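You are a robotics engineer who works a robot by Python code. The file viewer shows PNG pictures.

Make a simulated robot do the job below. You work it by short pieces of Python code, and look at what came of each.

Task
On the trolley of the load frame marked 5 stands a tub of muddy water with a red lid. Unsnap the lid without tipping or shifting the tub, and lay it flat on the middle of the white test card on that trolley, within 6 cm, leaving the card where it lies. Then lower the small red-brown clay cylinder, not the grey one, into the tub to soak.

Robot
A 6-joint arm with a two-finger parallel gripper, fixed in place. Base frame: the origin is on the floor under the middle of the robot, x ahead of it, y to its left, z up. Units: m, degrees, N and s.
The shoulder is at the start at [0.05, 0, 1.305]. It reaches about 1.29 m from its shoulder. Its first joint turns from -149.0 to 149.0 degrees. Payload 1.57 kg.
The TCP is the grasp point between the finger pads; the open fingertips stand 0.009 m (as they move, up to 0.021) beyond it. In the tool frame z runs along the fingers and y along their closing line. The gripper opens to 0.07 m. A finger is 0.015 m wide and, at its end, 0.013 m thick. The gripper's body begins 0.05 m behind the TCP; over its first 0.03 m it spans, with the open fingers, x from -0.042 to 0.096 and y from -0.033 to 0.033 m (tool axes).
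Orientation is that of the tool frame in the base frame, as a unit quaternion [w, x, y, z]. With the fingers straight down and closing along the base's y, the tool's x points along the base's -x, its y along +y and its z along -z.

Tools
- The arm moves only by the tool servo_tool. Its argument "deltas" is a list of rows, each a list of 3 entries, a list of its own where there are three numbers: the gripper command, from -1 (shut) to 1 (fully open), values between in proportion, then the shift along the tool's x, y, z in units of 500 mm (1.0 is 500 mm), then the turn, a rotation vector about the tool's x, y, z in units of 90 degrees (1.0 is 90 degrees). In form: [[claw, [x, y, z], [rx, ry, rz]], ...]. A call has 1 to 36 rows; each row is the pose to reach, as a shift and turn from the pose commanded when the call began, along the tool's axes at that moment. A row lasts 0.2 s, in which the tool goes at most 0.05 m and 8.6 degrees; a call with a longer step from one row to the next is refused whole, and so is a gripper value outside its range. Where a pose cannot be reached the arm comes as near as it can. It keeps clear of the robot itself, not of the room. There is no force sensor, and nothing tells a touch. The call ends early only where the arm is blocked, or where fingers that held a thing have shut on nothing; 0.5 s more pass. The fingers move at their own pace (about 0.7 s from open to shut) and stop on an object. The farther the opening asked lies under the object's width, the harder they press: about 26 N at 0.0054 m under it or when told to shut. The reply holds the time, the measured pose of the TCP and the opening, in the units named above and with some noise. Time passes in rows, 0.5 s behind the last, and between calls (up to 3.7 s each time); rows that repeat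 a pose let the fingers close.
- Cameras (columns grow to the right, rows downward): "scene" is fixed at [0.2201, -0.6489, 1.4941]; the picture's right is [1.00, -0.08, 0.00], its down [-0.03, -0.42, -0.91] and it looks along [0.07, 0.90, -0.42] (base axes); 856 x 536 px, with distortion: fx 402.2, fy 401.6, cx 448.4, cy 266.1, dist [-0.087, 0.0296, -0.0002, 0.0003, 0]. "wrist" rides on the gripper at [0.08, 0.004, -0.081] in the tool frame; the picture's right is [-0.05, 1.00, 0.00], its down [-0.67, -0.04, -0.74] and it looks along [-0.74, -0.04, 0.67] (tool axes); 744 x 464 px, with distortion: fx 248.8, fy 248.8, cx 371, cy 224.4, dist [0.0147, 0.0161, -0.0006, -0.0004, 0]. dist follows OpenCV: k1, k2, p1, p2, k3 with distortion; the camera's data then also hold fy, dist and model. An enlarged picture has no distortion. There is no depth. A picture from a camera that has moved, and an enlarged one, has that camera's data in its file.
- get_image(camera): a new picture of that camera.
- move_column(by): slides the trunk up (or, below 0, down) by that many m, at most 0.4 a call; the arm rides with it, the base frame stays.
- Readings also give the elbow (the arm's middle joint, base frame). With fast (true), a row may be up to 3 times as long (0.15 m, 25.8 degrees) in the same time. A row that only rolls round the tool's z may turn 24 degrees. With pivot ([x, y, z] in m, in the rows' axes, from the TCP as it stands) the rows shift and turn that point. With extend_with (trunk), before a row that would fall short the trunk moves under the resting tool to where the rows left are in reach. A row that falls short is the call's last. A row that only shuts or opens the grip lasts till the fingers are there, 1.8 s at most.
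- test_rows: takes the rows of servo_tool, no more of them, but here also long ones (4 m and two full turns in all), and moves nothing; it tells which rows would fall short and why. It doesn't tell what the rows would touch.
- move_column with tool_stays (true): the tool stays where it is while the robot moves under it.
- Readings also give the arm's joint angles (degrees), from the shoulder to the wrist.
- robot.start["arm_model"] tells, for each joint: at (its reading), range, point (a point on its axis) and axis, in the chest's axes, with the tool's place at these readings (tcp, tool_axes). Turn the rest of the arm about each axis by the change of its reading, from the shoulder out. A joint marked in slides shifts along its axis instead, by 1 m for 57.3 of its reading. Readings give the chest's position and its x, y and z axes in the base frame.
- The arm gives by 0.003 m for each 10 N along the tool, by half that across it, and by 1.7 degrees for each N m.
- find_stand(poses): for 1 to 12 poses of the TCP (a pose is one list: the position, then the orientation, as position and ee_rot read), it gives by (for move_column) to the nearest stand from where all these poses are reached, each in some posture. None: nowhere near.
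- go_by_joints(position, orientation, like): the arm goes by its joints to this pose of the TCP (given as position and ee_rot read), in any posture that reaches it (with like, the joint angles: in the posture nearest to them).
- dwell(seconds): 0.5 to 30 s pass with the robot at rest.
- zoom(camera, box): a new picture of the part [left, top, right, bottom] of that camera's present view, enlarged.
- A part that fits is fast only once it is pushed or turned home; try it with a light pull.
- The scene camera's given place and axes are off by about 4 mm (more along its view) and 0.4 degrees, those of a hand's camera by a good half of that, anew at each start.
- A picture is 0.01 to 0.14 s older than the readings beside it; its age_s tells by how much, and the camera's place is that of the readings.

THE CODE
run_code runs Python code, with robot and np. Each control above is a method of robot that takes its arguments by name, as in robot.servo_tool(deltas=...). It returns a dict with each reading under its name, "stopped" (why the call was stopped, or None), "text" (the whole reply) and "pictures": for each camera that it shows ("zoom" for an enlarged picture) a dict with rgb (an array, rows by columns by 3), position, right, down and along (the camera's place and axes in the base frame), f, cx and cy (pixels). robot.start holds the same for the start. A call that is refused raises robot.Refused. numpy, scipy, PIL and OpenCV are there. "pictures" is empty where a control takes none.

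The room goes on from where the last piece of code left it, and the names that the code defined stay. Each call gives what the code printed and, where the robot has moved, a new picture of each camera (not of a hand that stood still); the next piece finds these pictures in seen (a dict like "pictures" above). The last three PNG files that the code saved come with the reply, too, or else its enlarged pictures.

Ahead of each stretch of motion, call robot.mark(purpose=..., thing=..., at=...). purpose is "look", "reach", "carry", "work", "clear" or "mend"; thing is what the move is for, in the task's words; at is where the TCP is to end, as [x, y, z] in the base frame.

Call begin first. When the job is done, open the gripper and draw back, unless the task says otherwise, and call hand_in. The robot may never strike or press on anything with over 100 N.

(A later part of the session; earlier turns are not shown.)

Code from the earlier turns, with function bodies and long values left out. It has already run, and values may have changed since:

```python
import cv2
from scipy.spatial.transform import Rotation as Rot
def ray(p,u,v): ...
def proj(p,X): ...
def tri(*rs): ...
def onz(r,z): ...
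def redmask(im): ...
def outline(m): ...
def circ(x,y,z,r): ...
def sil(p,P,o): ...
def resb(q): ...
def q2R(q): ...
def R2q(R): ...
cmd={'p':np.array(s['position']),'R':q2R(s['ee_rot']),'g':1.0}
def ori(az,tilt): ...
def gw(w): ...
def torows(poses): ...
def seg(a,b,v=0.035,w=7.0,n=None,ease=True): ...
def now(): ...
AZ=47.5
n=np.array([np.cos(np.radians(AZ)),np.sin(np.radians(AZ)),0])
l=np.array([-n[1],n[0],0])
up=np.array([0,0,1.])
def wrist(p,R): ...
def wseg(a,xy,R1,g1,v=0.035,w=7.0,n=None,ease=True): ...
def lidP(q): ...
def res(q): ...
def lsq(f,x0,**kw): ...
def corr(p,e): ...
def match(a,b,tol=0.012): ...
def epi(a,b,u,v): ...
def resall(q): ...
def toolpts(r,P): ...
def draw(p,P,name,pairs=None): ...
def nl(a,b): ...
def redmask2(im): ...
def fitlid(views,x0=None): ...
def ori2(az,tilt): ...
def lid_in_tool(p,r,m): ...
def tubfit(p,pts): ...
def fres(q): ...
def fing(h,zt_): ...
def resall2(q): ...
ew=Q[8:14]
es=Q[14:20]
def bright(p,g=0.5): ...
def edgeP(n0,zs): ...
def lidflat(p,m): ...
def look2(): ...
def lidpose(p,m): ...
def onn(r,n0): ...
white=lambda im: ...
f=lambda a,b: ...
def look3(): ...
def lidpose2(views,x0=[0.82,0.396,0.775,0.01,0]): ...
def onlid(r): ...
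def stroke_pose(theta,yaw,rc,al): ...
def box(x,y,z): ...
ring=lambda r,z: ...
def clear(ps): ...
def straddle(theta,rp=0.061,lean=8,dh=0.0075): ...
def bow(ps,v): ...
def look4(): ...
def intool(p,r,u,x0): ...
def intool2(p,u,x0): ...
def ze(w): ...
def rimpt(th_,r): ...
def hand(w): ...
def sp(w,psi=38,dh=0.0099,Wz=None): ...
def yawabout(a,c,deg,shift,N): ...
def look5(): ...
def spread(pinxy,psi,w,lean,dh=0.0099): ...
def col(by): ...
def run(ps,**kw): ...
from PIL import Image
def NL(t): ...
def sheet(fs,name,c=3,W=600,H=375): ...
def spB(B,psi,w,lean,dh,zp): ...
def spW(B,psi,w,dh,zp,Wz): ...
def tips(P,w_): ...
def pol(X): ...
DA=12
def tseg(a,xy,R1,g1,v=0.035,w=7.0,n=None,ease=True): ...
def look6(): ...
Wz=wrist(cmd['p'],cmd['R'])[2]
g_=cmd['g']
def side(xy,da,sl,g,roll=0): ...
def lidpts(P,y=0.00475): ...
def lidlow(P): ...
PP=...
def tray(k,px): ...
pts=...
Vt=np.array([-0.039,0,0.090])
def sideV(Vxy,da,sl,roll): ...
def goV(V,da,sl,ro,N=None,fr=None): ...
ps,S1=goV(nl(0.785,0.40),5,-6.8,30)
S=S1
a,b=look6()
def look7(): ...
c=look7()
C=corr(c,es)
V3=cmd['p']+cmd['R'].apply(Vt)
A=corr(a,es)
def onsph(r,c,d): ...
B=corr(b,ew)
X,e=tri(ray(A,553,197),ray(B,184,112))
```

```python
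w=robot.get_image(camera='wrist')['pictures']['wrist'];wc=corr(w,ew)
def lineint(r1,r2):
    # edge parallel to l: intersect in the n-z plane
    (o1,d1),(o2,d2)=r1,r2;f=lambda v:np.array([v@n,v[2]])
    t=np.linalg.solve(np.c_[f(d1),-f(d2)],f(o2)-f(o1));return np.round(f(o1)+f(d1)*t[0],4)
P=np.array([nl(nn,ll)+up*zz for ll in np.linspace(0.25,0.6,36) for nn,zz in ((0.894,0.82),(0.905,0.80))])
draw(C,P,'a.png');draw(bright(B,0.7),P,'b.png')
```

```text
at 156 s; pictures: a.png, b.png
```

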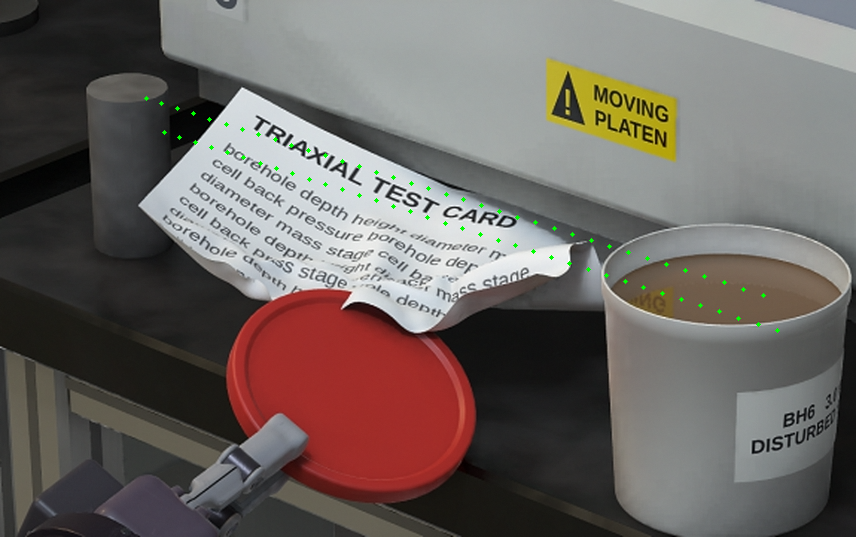

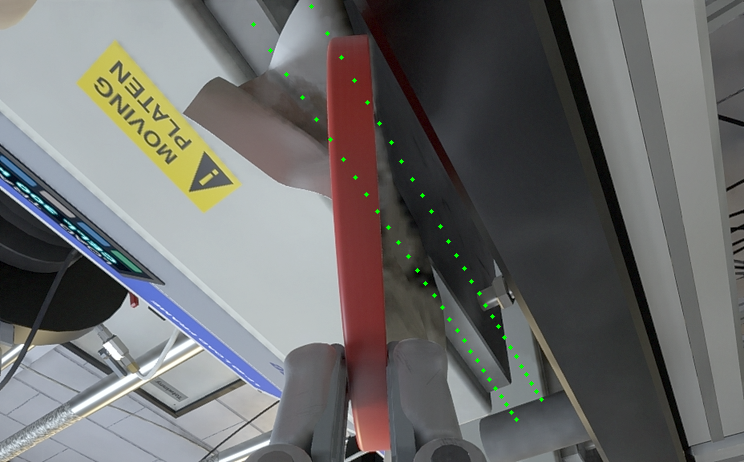

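```python
print('face bottom',lineint(ray(C,400,137),ray(B,255,76)),lineint(ray(C,660,225),ray(B,488,413)))
print('plate bottom',lineint(ray(C,440,184),ray(B,275,35)),lineint(ray(C,200,97),ray(B,506,382)))
print('sticker',NL(tri(ray(C,546,112),ray(B,205,212))[0]),NL(tri(ray(C,676,160),ray(B,114,40))[0]))
print('BL',onsph(ray(C,243,88),V3,0.178))
for k in (0.885,0.894): print(NL(onn(ray(C,243,88),k)))
print(NL(onn(ray(C,162,50),0.894)))
```

```text
face bottom [0.9031 0.8351] [0.8958 0.8357]
plate bottom [0.904  0.8182] [0.9147 0.8179]
sticker [0.876  0.3546 0.8817] [0.8906 0.2932 0.8697]
BL ([array([0.6889, 0.3459, 0.9495]), array([0.8933, 0.5379, 0.8405])], np.True_)
[0.885  0.5301 0.8449]
[0.894  0.5386 0.8401]
[0.894  0.5883 0.8464]
at 156 s; pictures: none, as the robot has not moved
```

```python
p1,S1=goV(nl(0.785,0.40),3,-8.3,30,N=2);S0=S;S=S1
p2,S1=goV(nl(0.789,0.40),-32,-8.3,30,N=8);S=S0
ps=p1+p2
print(len(ps),[lidlow(P) for P in ps],robot.test_rows(deltas=torows(ps))['text'])
assert min(lidlow(P) for P in ps)>0.761
robot.mark(purpose='mend',thing='red lid',at=ps[-1][0].tolist())
r=run(ps);S=S1;a,b=look6();c=look7()
```

```text
10 [np.float64(0.7636), np.float64(0.7671), np.float64(0.7684), np.float64(0.7699), np.float64(0.7716), np.float64(0.7753), np.float64(0.7773), np.float64(0.7795), np.float64(0.784), np.float64(0.784)] every row is in reach
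clock: 158.1
position: [0.1631, 0.7939, 0.7837]
ee_rot: [0.698, -0.403, 0.519, -0.284]
width: 0.0094
joint angles: [-94.9, 0.0, 7.7, 7.7, -98.0, -79.4, 31.4]
elbow: [-0.0043, 0.648, 0.7598]
joints allow a turn about the tool's z of: [140.0, -200.0]
trunk travel left (down, up): [-0.252, 0.718]
chest position: [0.0005, 0.0002, 0.7581]
chest axes: [[1.0, 0.0, 0.0003], [0.0, 1.0, -0.0003], [-0.0003, 0.0003, 1.0]]
stopped None err mm [-0.9 -2.5 -0.9] deg [-0.51  0.08  0.06]
at 158 s; pictures: scene, wrist, 470_zoom.png, 471_zoom.png, 472_zoom.png
```

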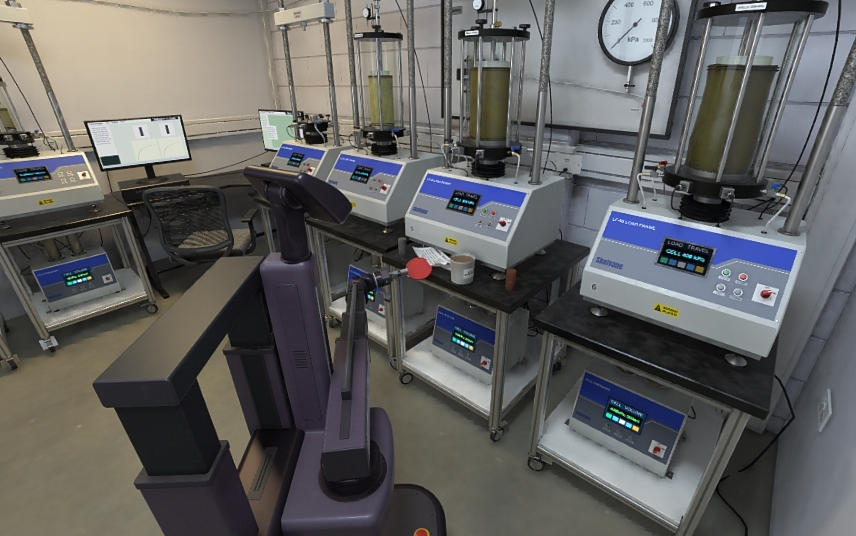

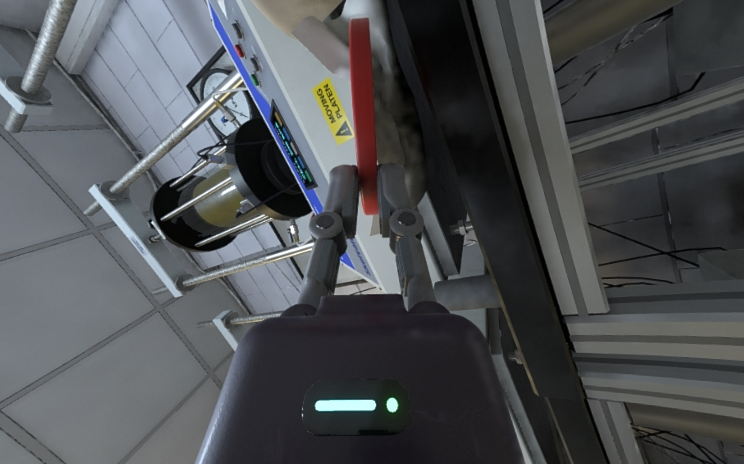

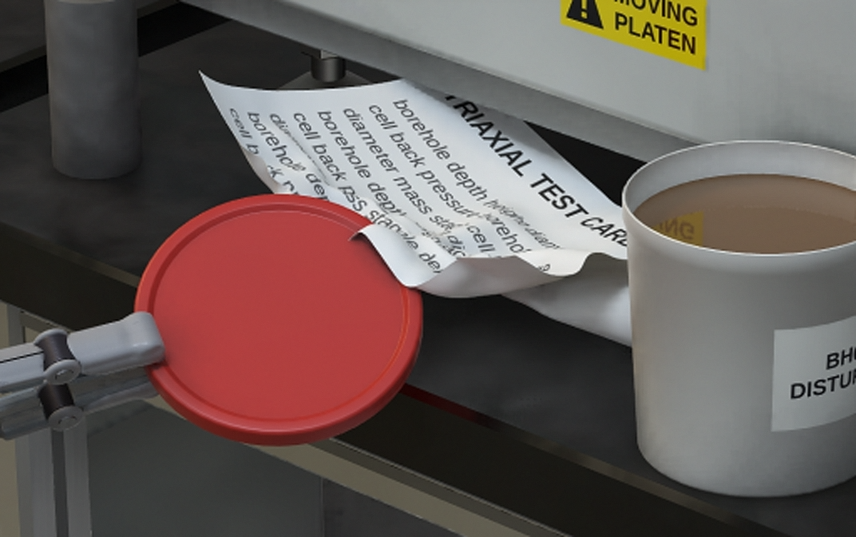

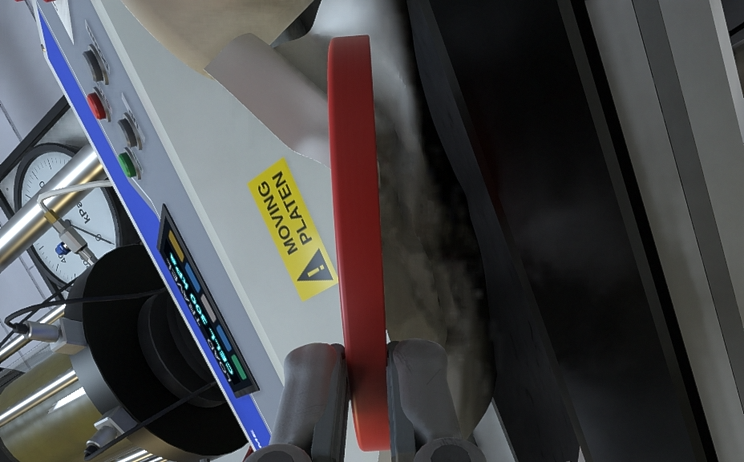

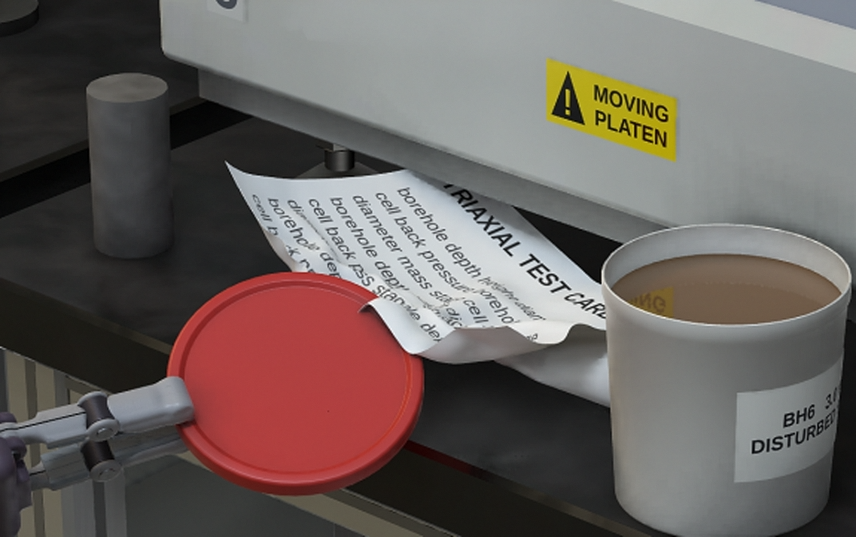

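```python
z4=robot.zoom(camera='scene',box=[416,252,446,271])['pictures']['zoom']
Image.fromarray(z4['rgb']).crop((100,130,500,400)).resize((1200,810),Image.BICUBIC).save('a.png')
Z=corr(z4,es);pT,RT=np.array(r['position']),q2R(r['ee_rot'])
def onlidtop(rr,y=-0.004):
    o,d=rr;o=RT.inv().apply(o-pT);d=RT.inv().apply(d);X=o+d*(y-o[1])/d[1];return np.round(X,4),round(np.degrees(np.arctan2(-X[0],X[2]-0.0655))),np.hypot(X[0],X[2]-0.0655).round(4)
A=corr(a,es)
for px in [(350,240),(365,226),(408,286),(423,300),(280,195),(137,310)]: print(px,onlidtop(ray(A,*px)))
B=corr(b,ew)
print(NL(tri(ray(A,515,256),ray(B,205,68))[0]),NL(tri(ray(A,572,274),ray(B,248,33))[0]))
z1=robot.zoom(camera='wrist',box=[270,0,450,110])['pictures']['zoom'];Image.fromarray(bright(z1,0.7)['rgb']).save('b.png')
```

```text
(350, 240) (array([-0.0226, -0.004 ,  0.1021]), 32, np.float64(0.043))
(365, 226) (array([-0.0267, -0.004 ,  0.1093]), 31, np.float64(0.0513))
(408, 286) (array([ 0.0033, -0.004 ,  0.1154]), -4, np.float64(0.05))
(423, 300) (array([ 0.0108, -0.004 ,  0.1185]), -12, np.float64(0.0541))
(280, 195) (array([-0.0497, -0.004 ,  0.0843]), 69, np.float64(0.0531))
(137, 310) (array([-0.0178, -0.004 ,  0.0191]), 159, np.float64(0.0497))
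[0.783  0.2963 0.8321] [0.8024 0.286  0.8212]
at 158 s; pictures: a.png, b.png
```

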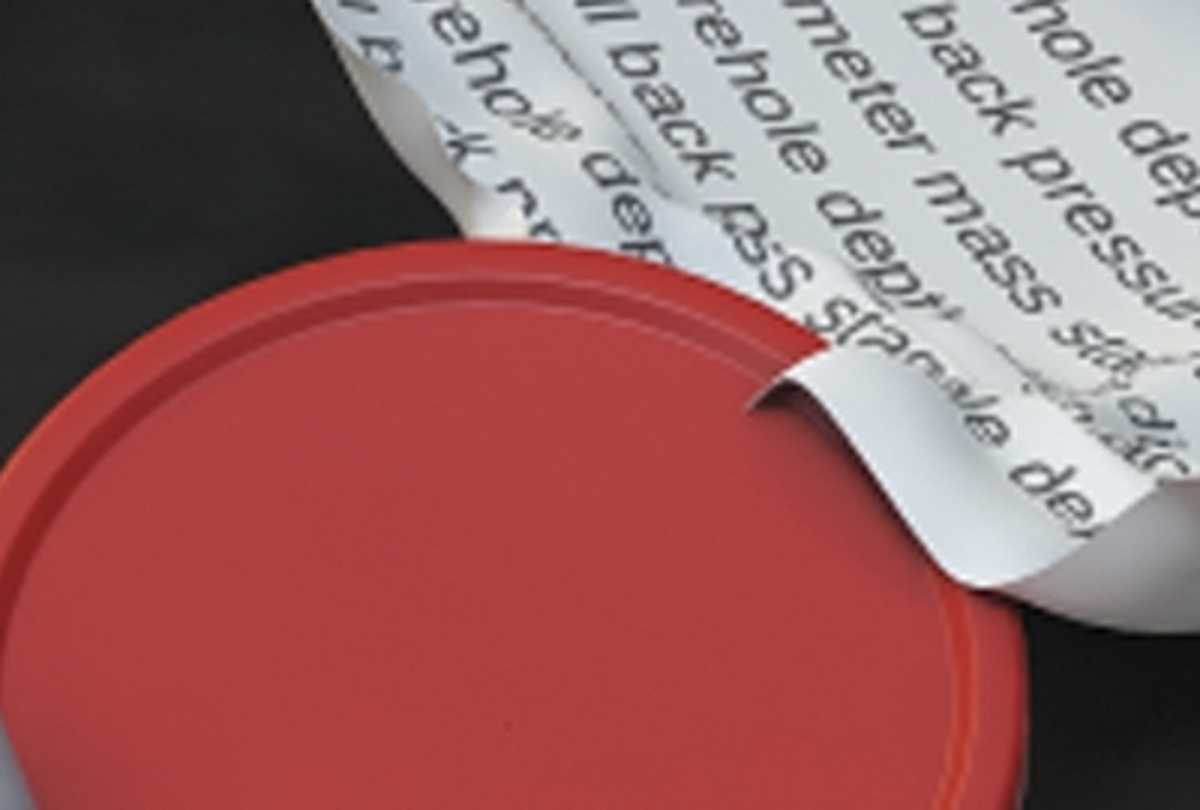

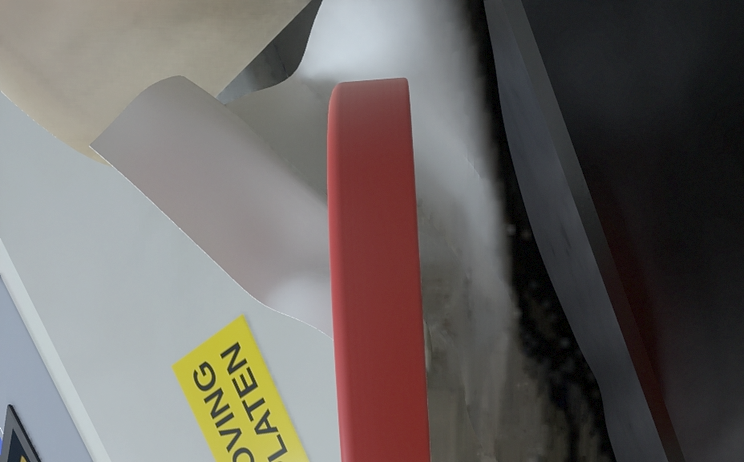

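```python
ps,S1=goV(nl(0.780,0.420),-38,-14,32,N=7)
print(len(ps),[lidlow(P) for P in ps],robot.test_rows(deltas=torows(ps))['text'])
robot.mark(purpose='mend',thing='red lid',at=ps[-1][0].tolist())
r=run(ps);S=S1;a,b=look6();c=look7()
```

```text
7 [np.float64(0.7892), np.float64(0.7933), np.float64(0.8007), np.float64(0.8059), np.float64(0.8134), np.float64(0.8201), np.float64(0.823)] would fall short: row 5, 6, 7 (row 5: the arm would meet the robot's body; short by 0.003 m and 1.0 degrees; no clear posture reaches the last pose from here; with extend_with the robot looks for a place from which the rows are in reach)
clock: 159.8
position: [0.1488, 0.8062, 0.7964]
ee_rot: [0.711, -0.362, 0.516, -0.311]
width: 0.0094
joint angles: [-95.9, 0.0, 8.4, 8.4, -101.9, -84.5, 32.5]
elbow: [-0.0199, 0.6695, 0.7551]
out of reach, approached as far as the arm can: row 6 (row 6: the arm would meet the robot's body; short by 0.007 m and 2.0 degrees)
joints allow a turn about the tool's z of: [140.0, -200.0]
trunk travel left (down, up): [-0.252, 0.718]
chest position: [0.0005, 0.0001, 0.7582]
chest axes: [[1.0, 0.0, 0.0002], [0.0, 1.0, -0.0001], [-0.0002, 0.0001, 1.0]]
stopped None err mm [ 7.2 -6.4 -6.3] deg [-2.83 -0.46 -0.25]
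at 160 s; pictures: scene, wrist, 478_zoom.png, 479_zoom.png, 480_zoom.png
```

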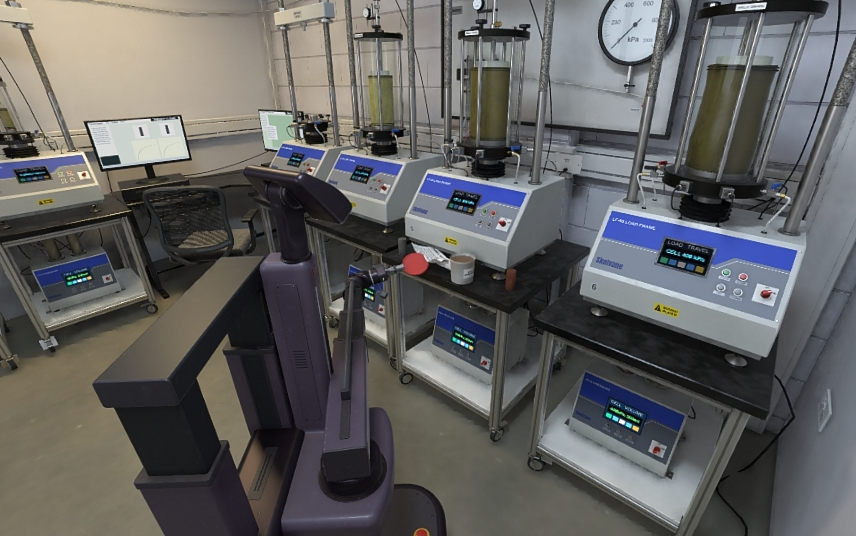

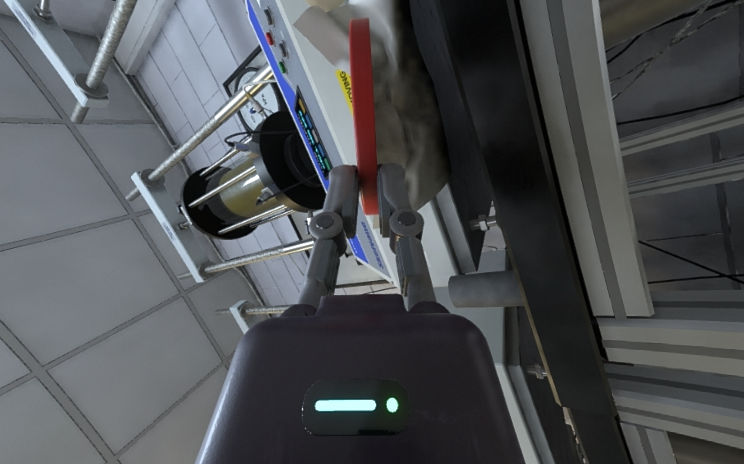

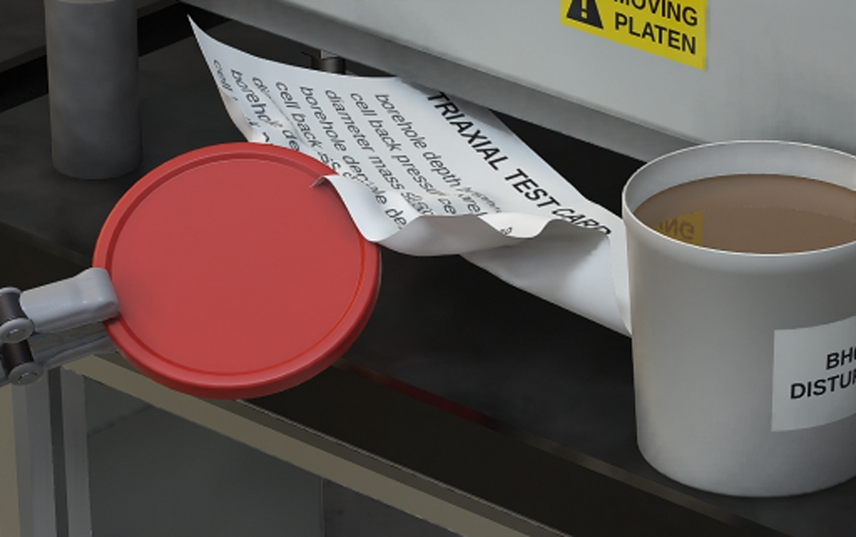

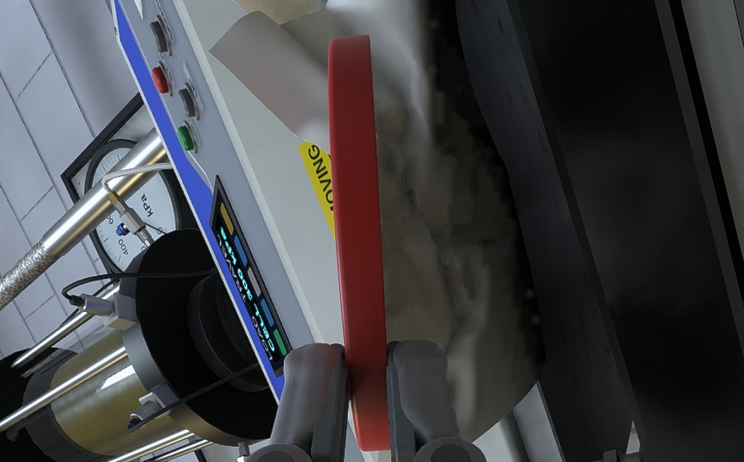

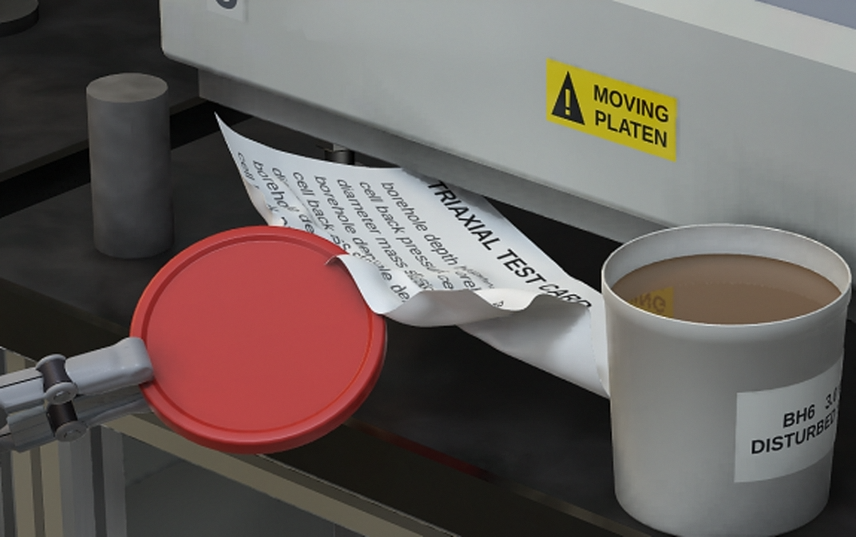

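```python
cmd['p']=np.array(r['position'])+np.array([0.0003,0.001,0.0008]);cmd['R']=q2R(r['ee_rot'])*Rot.from_rotvec([0.3,0,0],degrees=True);print(wrist(cmd['p'],cmd['R']),Wz)
z1=robot.zoom(camera='wrist',box=[345,60,435,200])['pictures']['zoom']
g=cv2.cvtColor(z1['rgb'],cv2.COLOR_RGB2GRAY);g=cv2.createCLAHE(4,(4,4)).apply(cv2.GaussianBlur(g,(0,0),0.8))
print(z1['rgb'].shape)
zs=[robot.zoom(camera='wrist',box=[350,y0,425,y0+47])['pictures']['zoom'] for y0 in (70,115)]
im=np.concatenate([z['rgb'] for z in zs]).astype(float);Image.fromarray(np.clip((im-10)*3.2,0,255).astype(np.uint8)).save('a.png')
for z in zs: print(proj(corr(z,ew),cmd['p']+cmd['R'].apply([[-0.0226,-0.004,0.1021],[-0.026,0.005,0.097]])))
z4=robot.zoom(camera='scene',box=[412,248,436,263])['pictures']['zoom'];Image.fromarray(z4['rgb']).resize((1284,805),Image.BICUBIC).save('b.png')
```

```text
[-0.02936666  0.77164589  0.75822864] 0.7577052036636646
(462, 744, 3)
[[133.58800448 631.59057805]
 [249.8622737  698.57443058]]
[[135.30070778 190.1545083 ]
 [250.77276194 256.67621683]]
at 160 s; pictures: a.png, b.png
```

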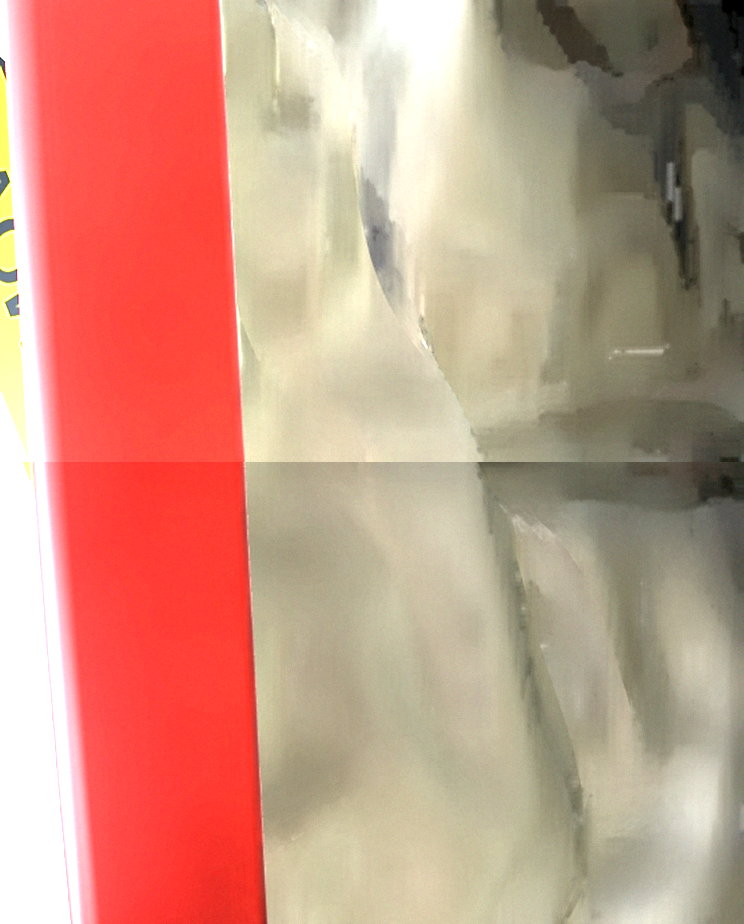

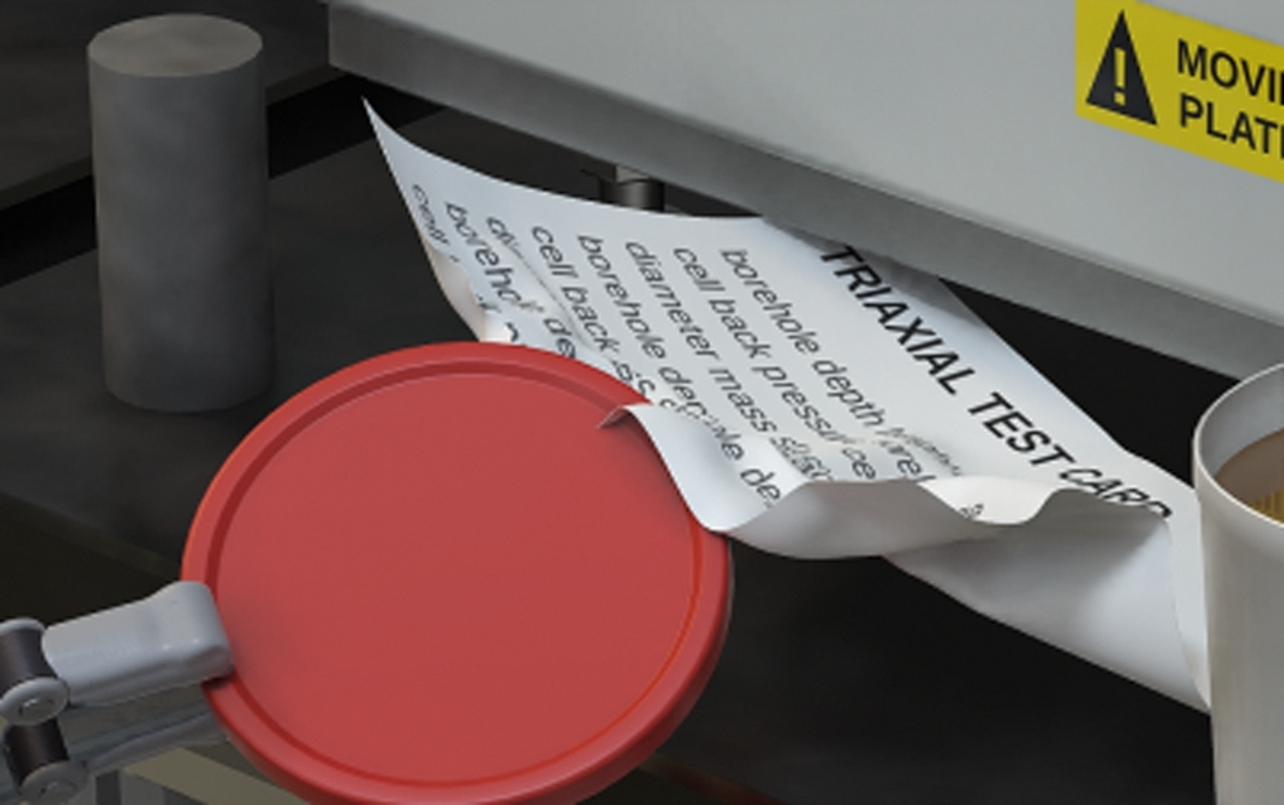

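```python
def chk(ps):
    t=robot.test_rows(deltas=torows(ps))['text'];print(len(ps),t);assert 'every row' in t
Wz=wrist(cmd['p'],cmd['R'])[2]
zt=cmd['R'].apply([0,0,1]);da=np.degrees(np.arctan2(zt@l,zt@n));sl=-np.degrees(np.arcsin(zt[2]));ro=(ori2(AZ+da,sl).inv()*cmd['R']).as_rotvec(degrees=True)[2]
S=dict(V=cmd['p']+cmd['R'].apply(Vt),da=da,sl=sl,ro=ro);print(NL(S['V']),da,sl,ro)
ps,S1=goV(nl(0.798,0.420),-26,-23,34,N=8);chk(ps);print(NL(ps[-1][0]+ps[-1][1].apply(Vt)))
robot.mark(purpose='mend',thing='red lid',at=ps[-1][0].tolist())
r=run(ps);S=S1;a,b=look6();c=look7()
```

```text
[0.7831 0.4128 0.8359] -36.233051144950345 -12.087830529975411 31.356306534176138
8 every row is in reach
[0.798  0.42   0.8862]
clock: 162.0
position: [0.1715, 0.8145, 0.829]
ee_rot: [0.795, -0.346, 0.432, -0.247]
width: 0.0094
joint angles: [-92.9, 0.0, 7.8, 7.8, -113.9, -73.0, 41.4]
elbow: [0.0188, 0.6511, 0.7559]
joints allow a turn about the tool's z of: [130.0, -210.0]
trunk travel left (down, up): [-0.252, 0.718]
chest position: [0.0005, 0.0001, 0.7581]
chest axes: [[1.0, 0.0, 0.0002], [0.0, 1.0, -0.0001], [-0.0002, 0.0001, 1.0]]
stopped None err mm [-0.7 -0.3 -1.9] deg [-0.16  0.18  0.02]
at 162 s; pictures: scene, wrist, 488_zoom.png, 489_zoom.png, 490_zoom.png
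```

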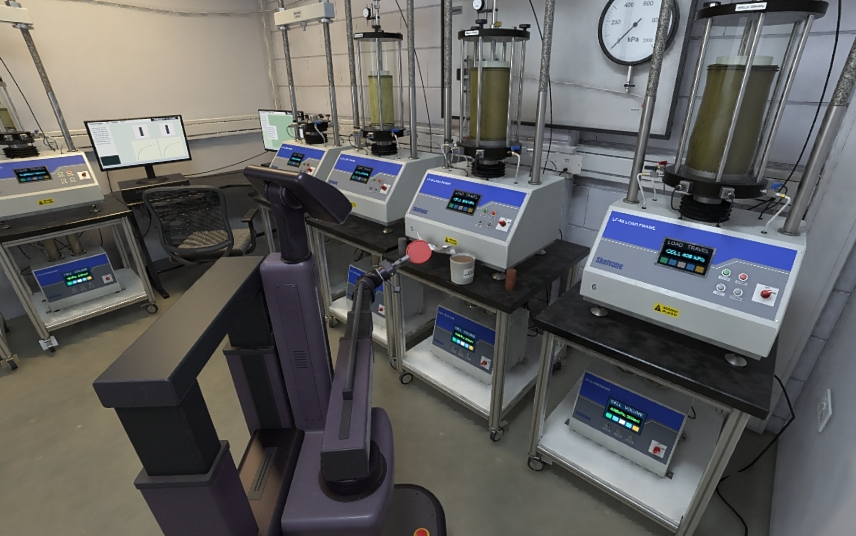

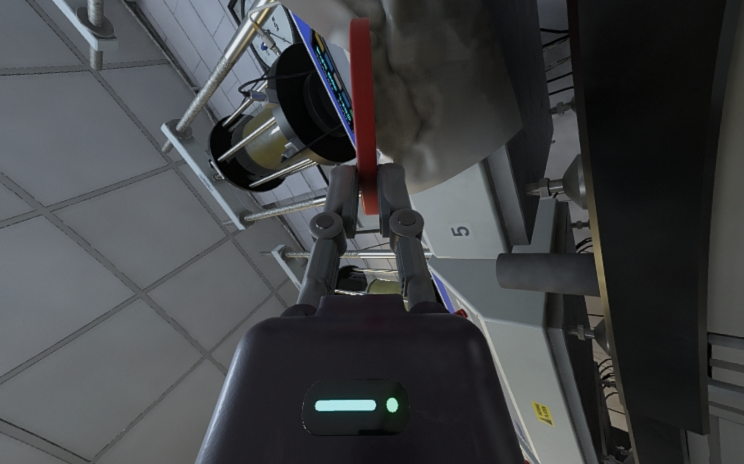

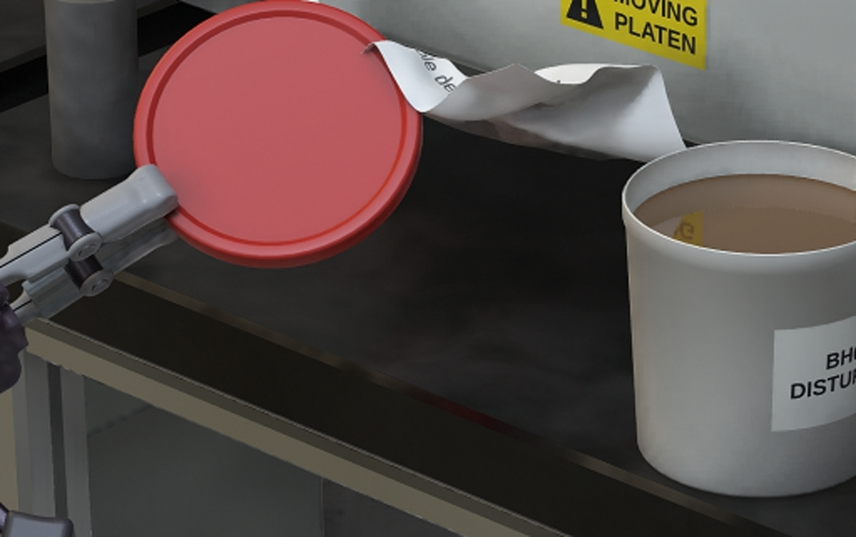

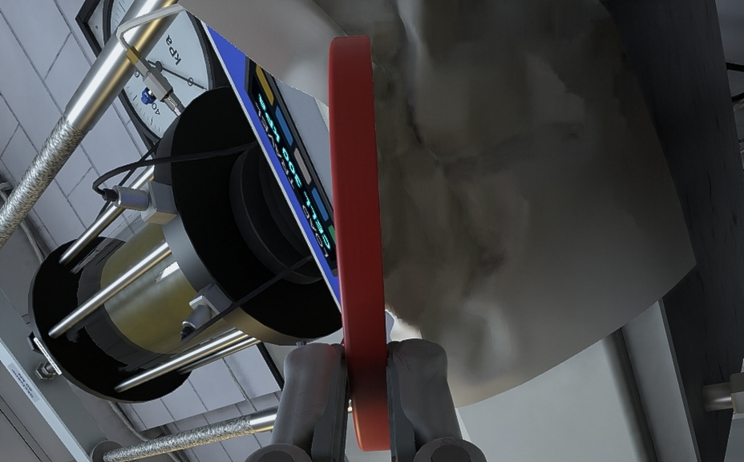

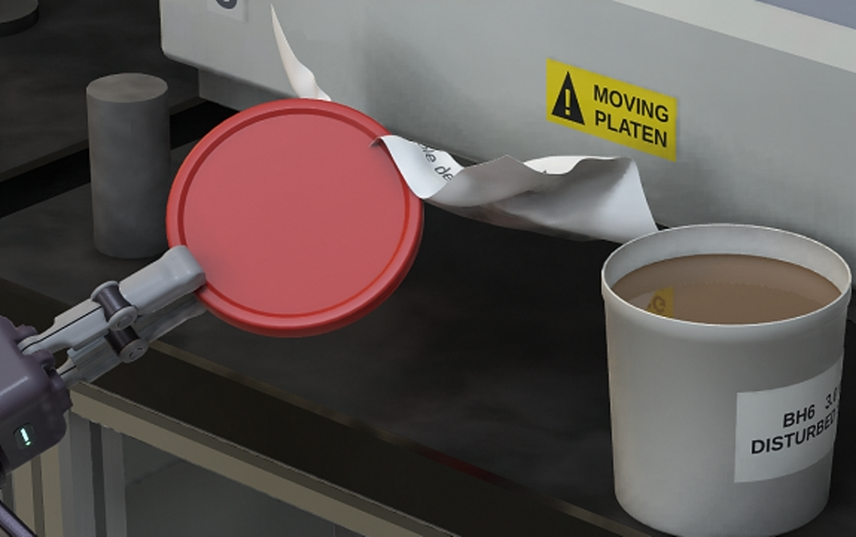

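```python
z4=robot.zoom(camera='scene',box=[420,238,444,253])['pictures']['zoom'];Image.fromarray(z4['rgb']).crop((200,120,560,360)).resize((1260,840),Image.BICUBIC).save('a.png')
pT,RT=np.array(r['position']),q2R(r['ee_rot']);A=corr(a,es)
for px in [(361,53),(374,42),(386,40),(420,112),(137,125),(278,1)]: print(px,onlidtop(ray(A,*px)))
z1=robot.zoom(camera='wrist',box=[330,40,470,180])['pictures']['zoom'];Image.fromarray(np.clip((z1['rgb'].astype(float)-5)*2.6,0,255).astype(np.uint8)).resize((1116,693)).save('b.png')
```

```text
(361, 53) (array([-0.0094, -0.004 ,  0.1083]), 12, np.float64(0.0438))
(374, 42) (array([-0.0105, -0.004 ,  0.1146]), 12, np.float64(0.0502))
(386, 40) (array([-0.0087, -0.004 ,  0.1187]), 9, np.float64(0.0539))
(420, 112) (array([ 0.0231, -0.004 ,  0.113 ]), -26, np.float64(0.0529))
(137, 125) (array([-0.0309, -0.004 ,  0.0259]), 142, np.float64(0.0502))
(278, 1) (array([-0.0449, -0.004 ,  0.0948]), 57, np.float64(0.0536))
at 162 s; pictures: a.png, b.png
```

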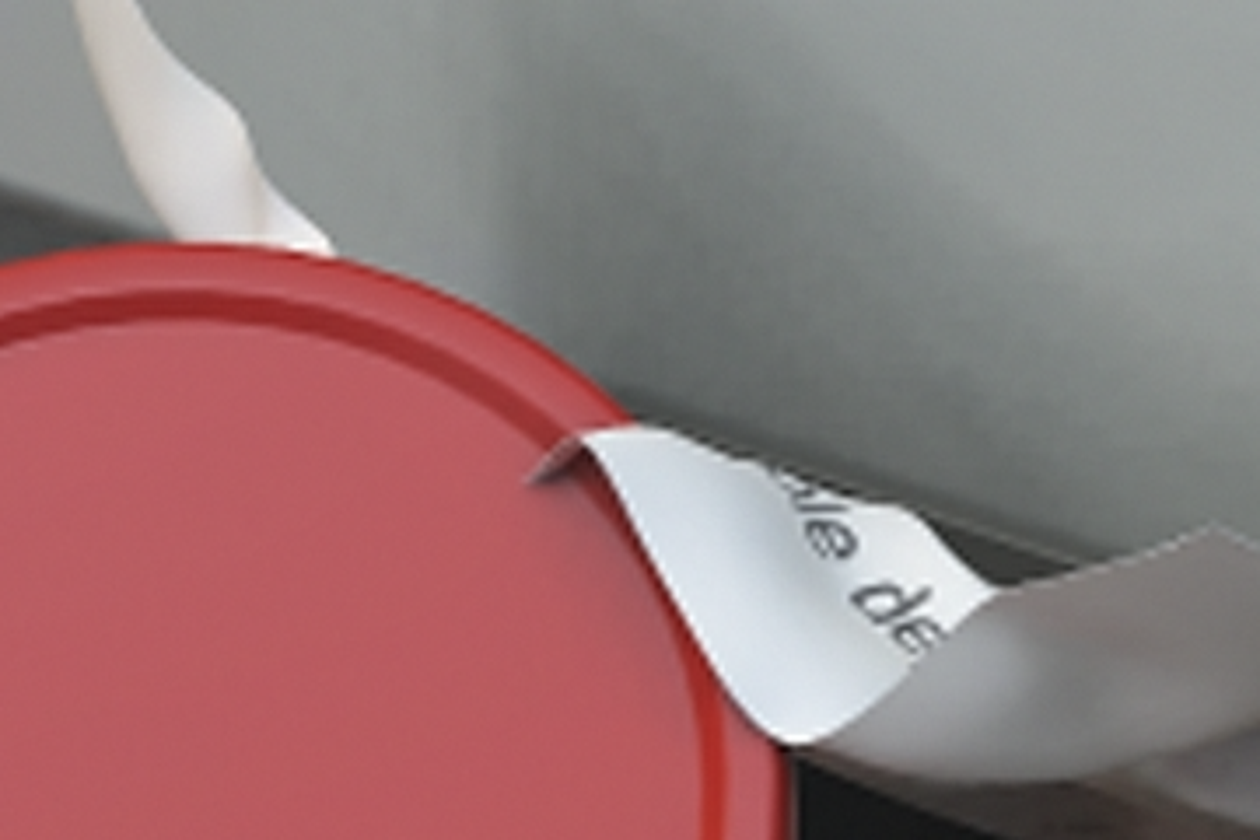

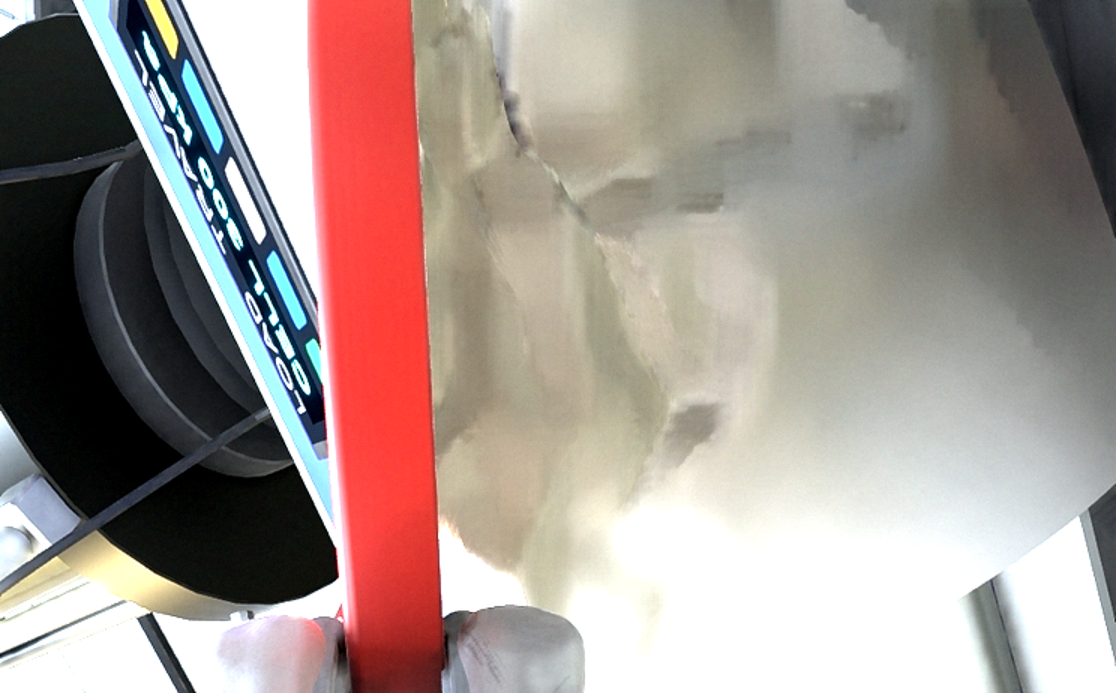

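```python
Vt=np.array([-0.0094,0,0.1083]);S['V']=cmd['p']+cmd['R'].apply(Vt);print(NL(S['V']))
print('BR',onsph(ray(A,686,149),S['V'],0.165))
S0=S;p1,S=goV(nl(0.800,0.400),-12,-14,26,N=5);p2,S1=goV(nl(0.803,0.400),3,-4.2,6,N=6);S=S0
ps,_=goV(nl(0.803,0.402),3,-4.2,6,N=11)
chk(ps);print([lidlow(P) for P in ps]);assert min(lidlow(P) for P in ps)>0.765
robot.mark(purpose='mend',thing='white test card',at=ps[-1][0].tolist())
r=run(ps);S=_;a,b=look6();c=look7()
```

```text
[0.8082 0.3877 0.8781]
BR ([array([0.7872, 0.2246, 0.891 ]), array([0.9493, 0.3458, 0.8036])], np.True_)
11 every row is in reach
[np.float64(0.8334), np.float64(0.828), np.float64(0.8238), np.float64(0.8163), np.float64(0.8084), np.float64(0.8003), np.float64(0.7912), np.float64(0.7841), np.float64(0.7778), np.float64(0.7725), np.float64(0.7682)]
clock: 164.9
position: [0.1853, 0.7731, 0.7713]
ee_rot: [0.7, -0.629, 0.264, -0.21]
width: 0.0094
joint angles: [-88.5, 0.0, 4.3, 4.3, -96.5, -38.3, 11.2]
elbow: [0.0636, 0.5303, 0.7569]
joints allow a turn about the tool's z of: [160.0, -180.0]
trunk travel left (down, up): [-0.252, 0.718]
chest position: [0.0005, 0.0001, 0.7585]
chest axes: [[1.0, 0.0, 0.0003], [0.0, 1.0, -0.0001], [-0.0003, 0.0001, 1.0]]
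stopped None err mm [ 0.6 -1.3 -0.6] deg [-0.26 -0.01  0.07]
at 165 s; pictures: scene, wrist, 496_zoom.png, 497_zoom.png, 498_zoom.png
```

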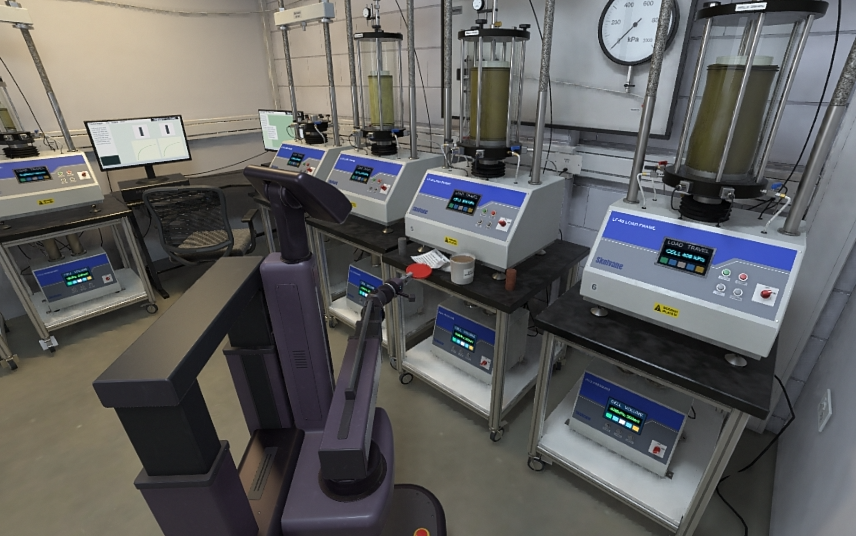

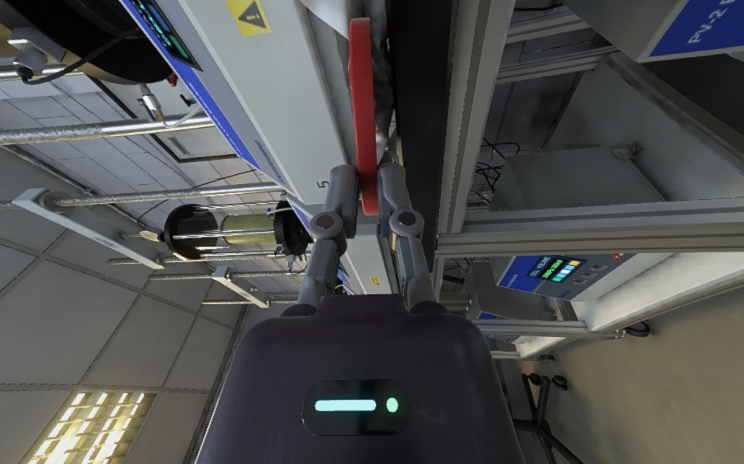

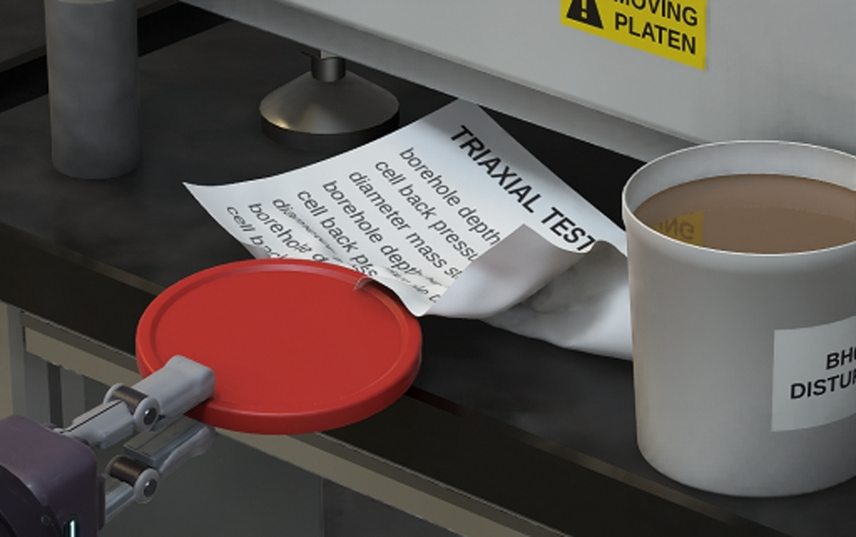

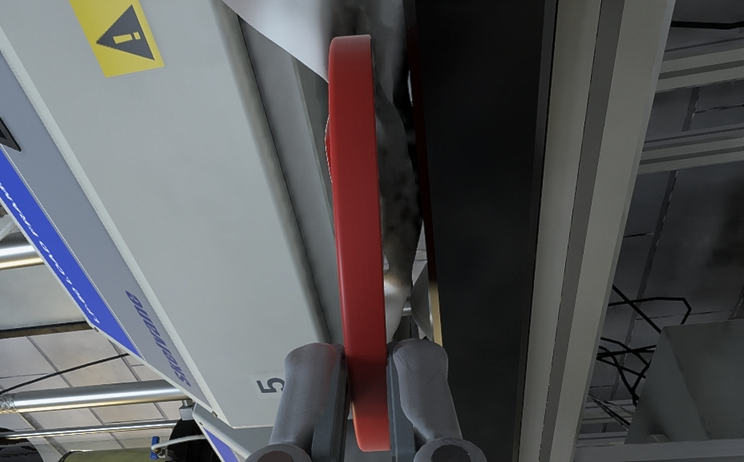

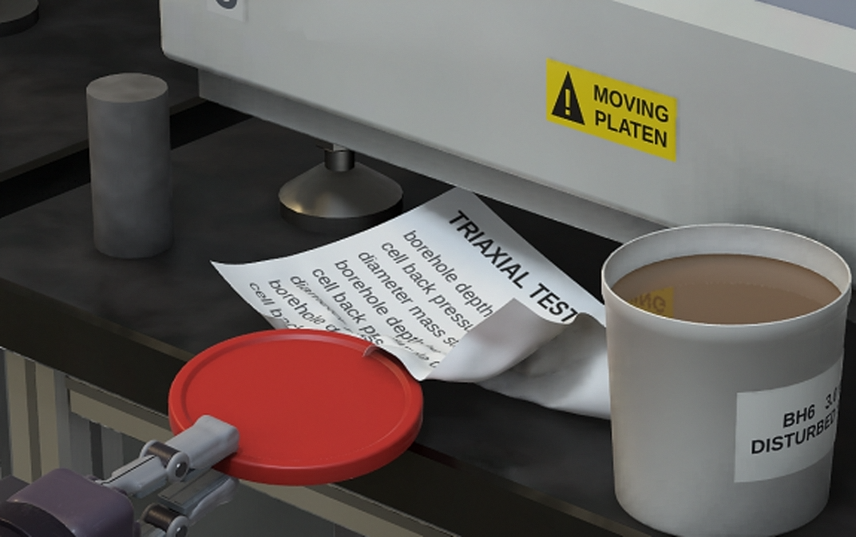

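```python
z4=robot.zoom(camera='scene',box=[416,258,440,273])['pictures']['zoom'];Image.fromarray(z4['rgb']).crop((200,150,560,390)).resize((1260,840),Image.BICUBIC).save('a.png')
pT,RT=np.array(r['position']),q2R(r['ee_rot']);A=corr(a,es)
for px in [(354,291),(364,279),(420,315),(137,340),(278,259)]: print(px,onlidtop(ray(A,*px)))
z1=robot.zoom(camera='wrist',box=[290,0,450,100])['pictures']['zoom'];Image.fromarray(bright(z1,0.6)['rgb']).resize((1116,693)).save('b.png')
z2=robot.zoom(camera='wrist',box=[300,80,460,180])['pictures']['zoom'];Image.fromarray(bright(z2,0.6)['rgb']).resize((1116,693)).save('c.png')
V3=cmd['p']+cmd['R'].apply([0,0,0.11])
print('BL',onsph(ray(A,463,99),V3,0.178),'FL',onsph(ray(A,183,183),V3,0.098),NL(onz(ray(A,630,360),0.761)))
```

```text
(354, 291) (array([ 0.0006, -0.004 ,  0.1093]), -1, np.float64(0.0438))
(364, 279) (array([-0.0017, -0.004 ,  0.1184]), 2, np.float64(0.0529))
(420, 315) (array([ 0.0296, -0.004 ,  0.1117]), -33, np.float64(0.0549))
(137, 340) (array([-0.0393, -0.004 ,  0.0318]), 131, np.float64(0.0518))
(278, 259) (array([-0.0352, -0.004 ,  0.1088]), 39, np.float64(0.0558))
BL ([array([0.7428, 0.2857, 0.9077]), array([0.9648, 0.4714, 0.7865])], np.True_) FL ([array([0.7342, 0.4095, 0.8453]), array([0.817 , 0.4889, 0.7949])], np.True_) [0.8573 0.3015 0.761 ]
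at 165 s; pictures: a.png, b.png, c.png
```

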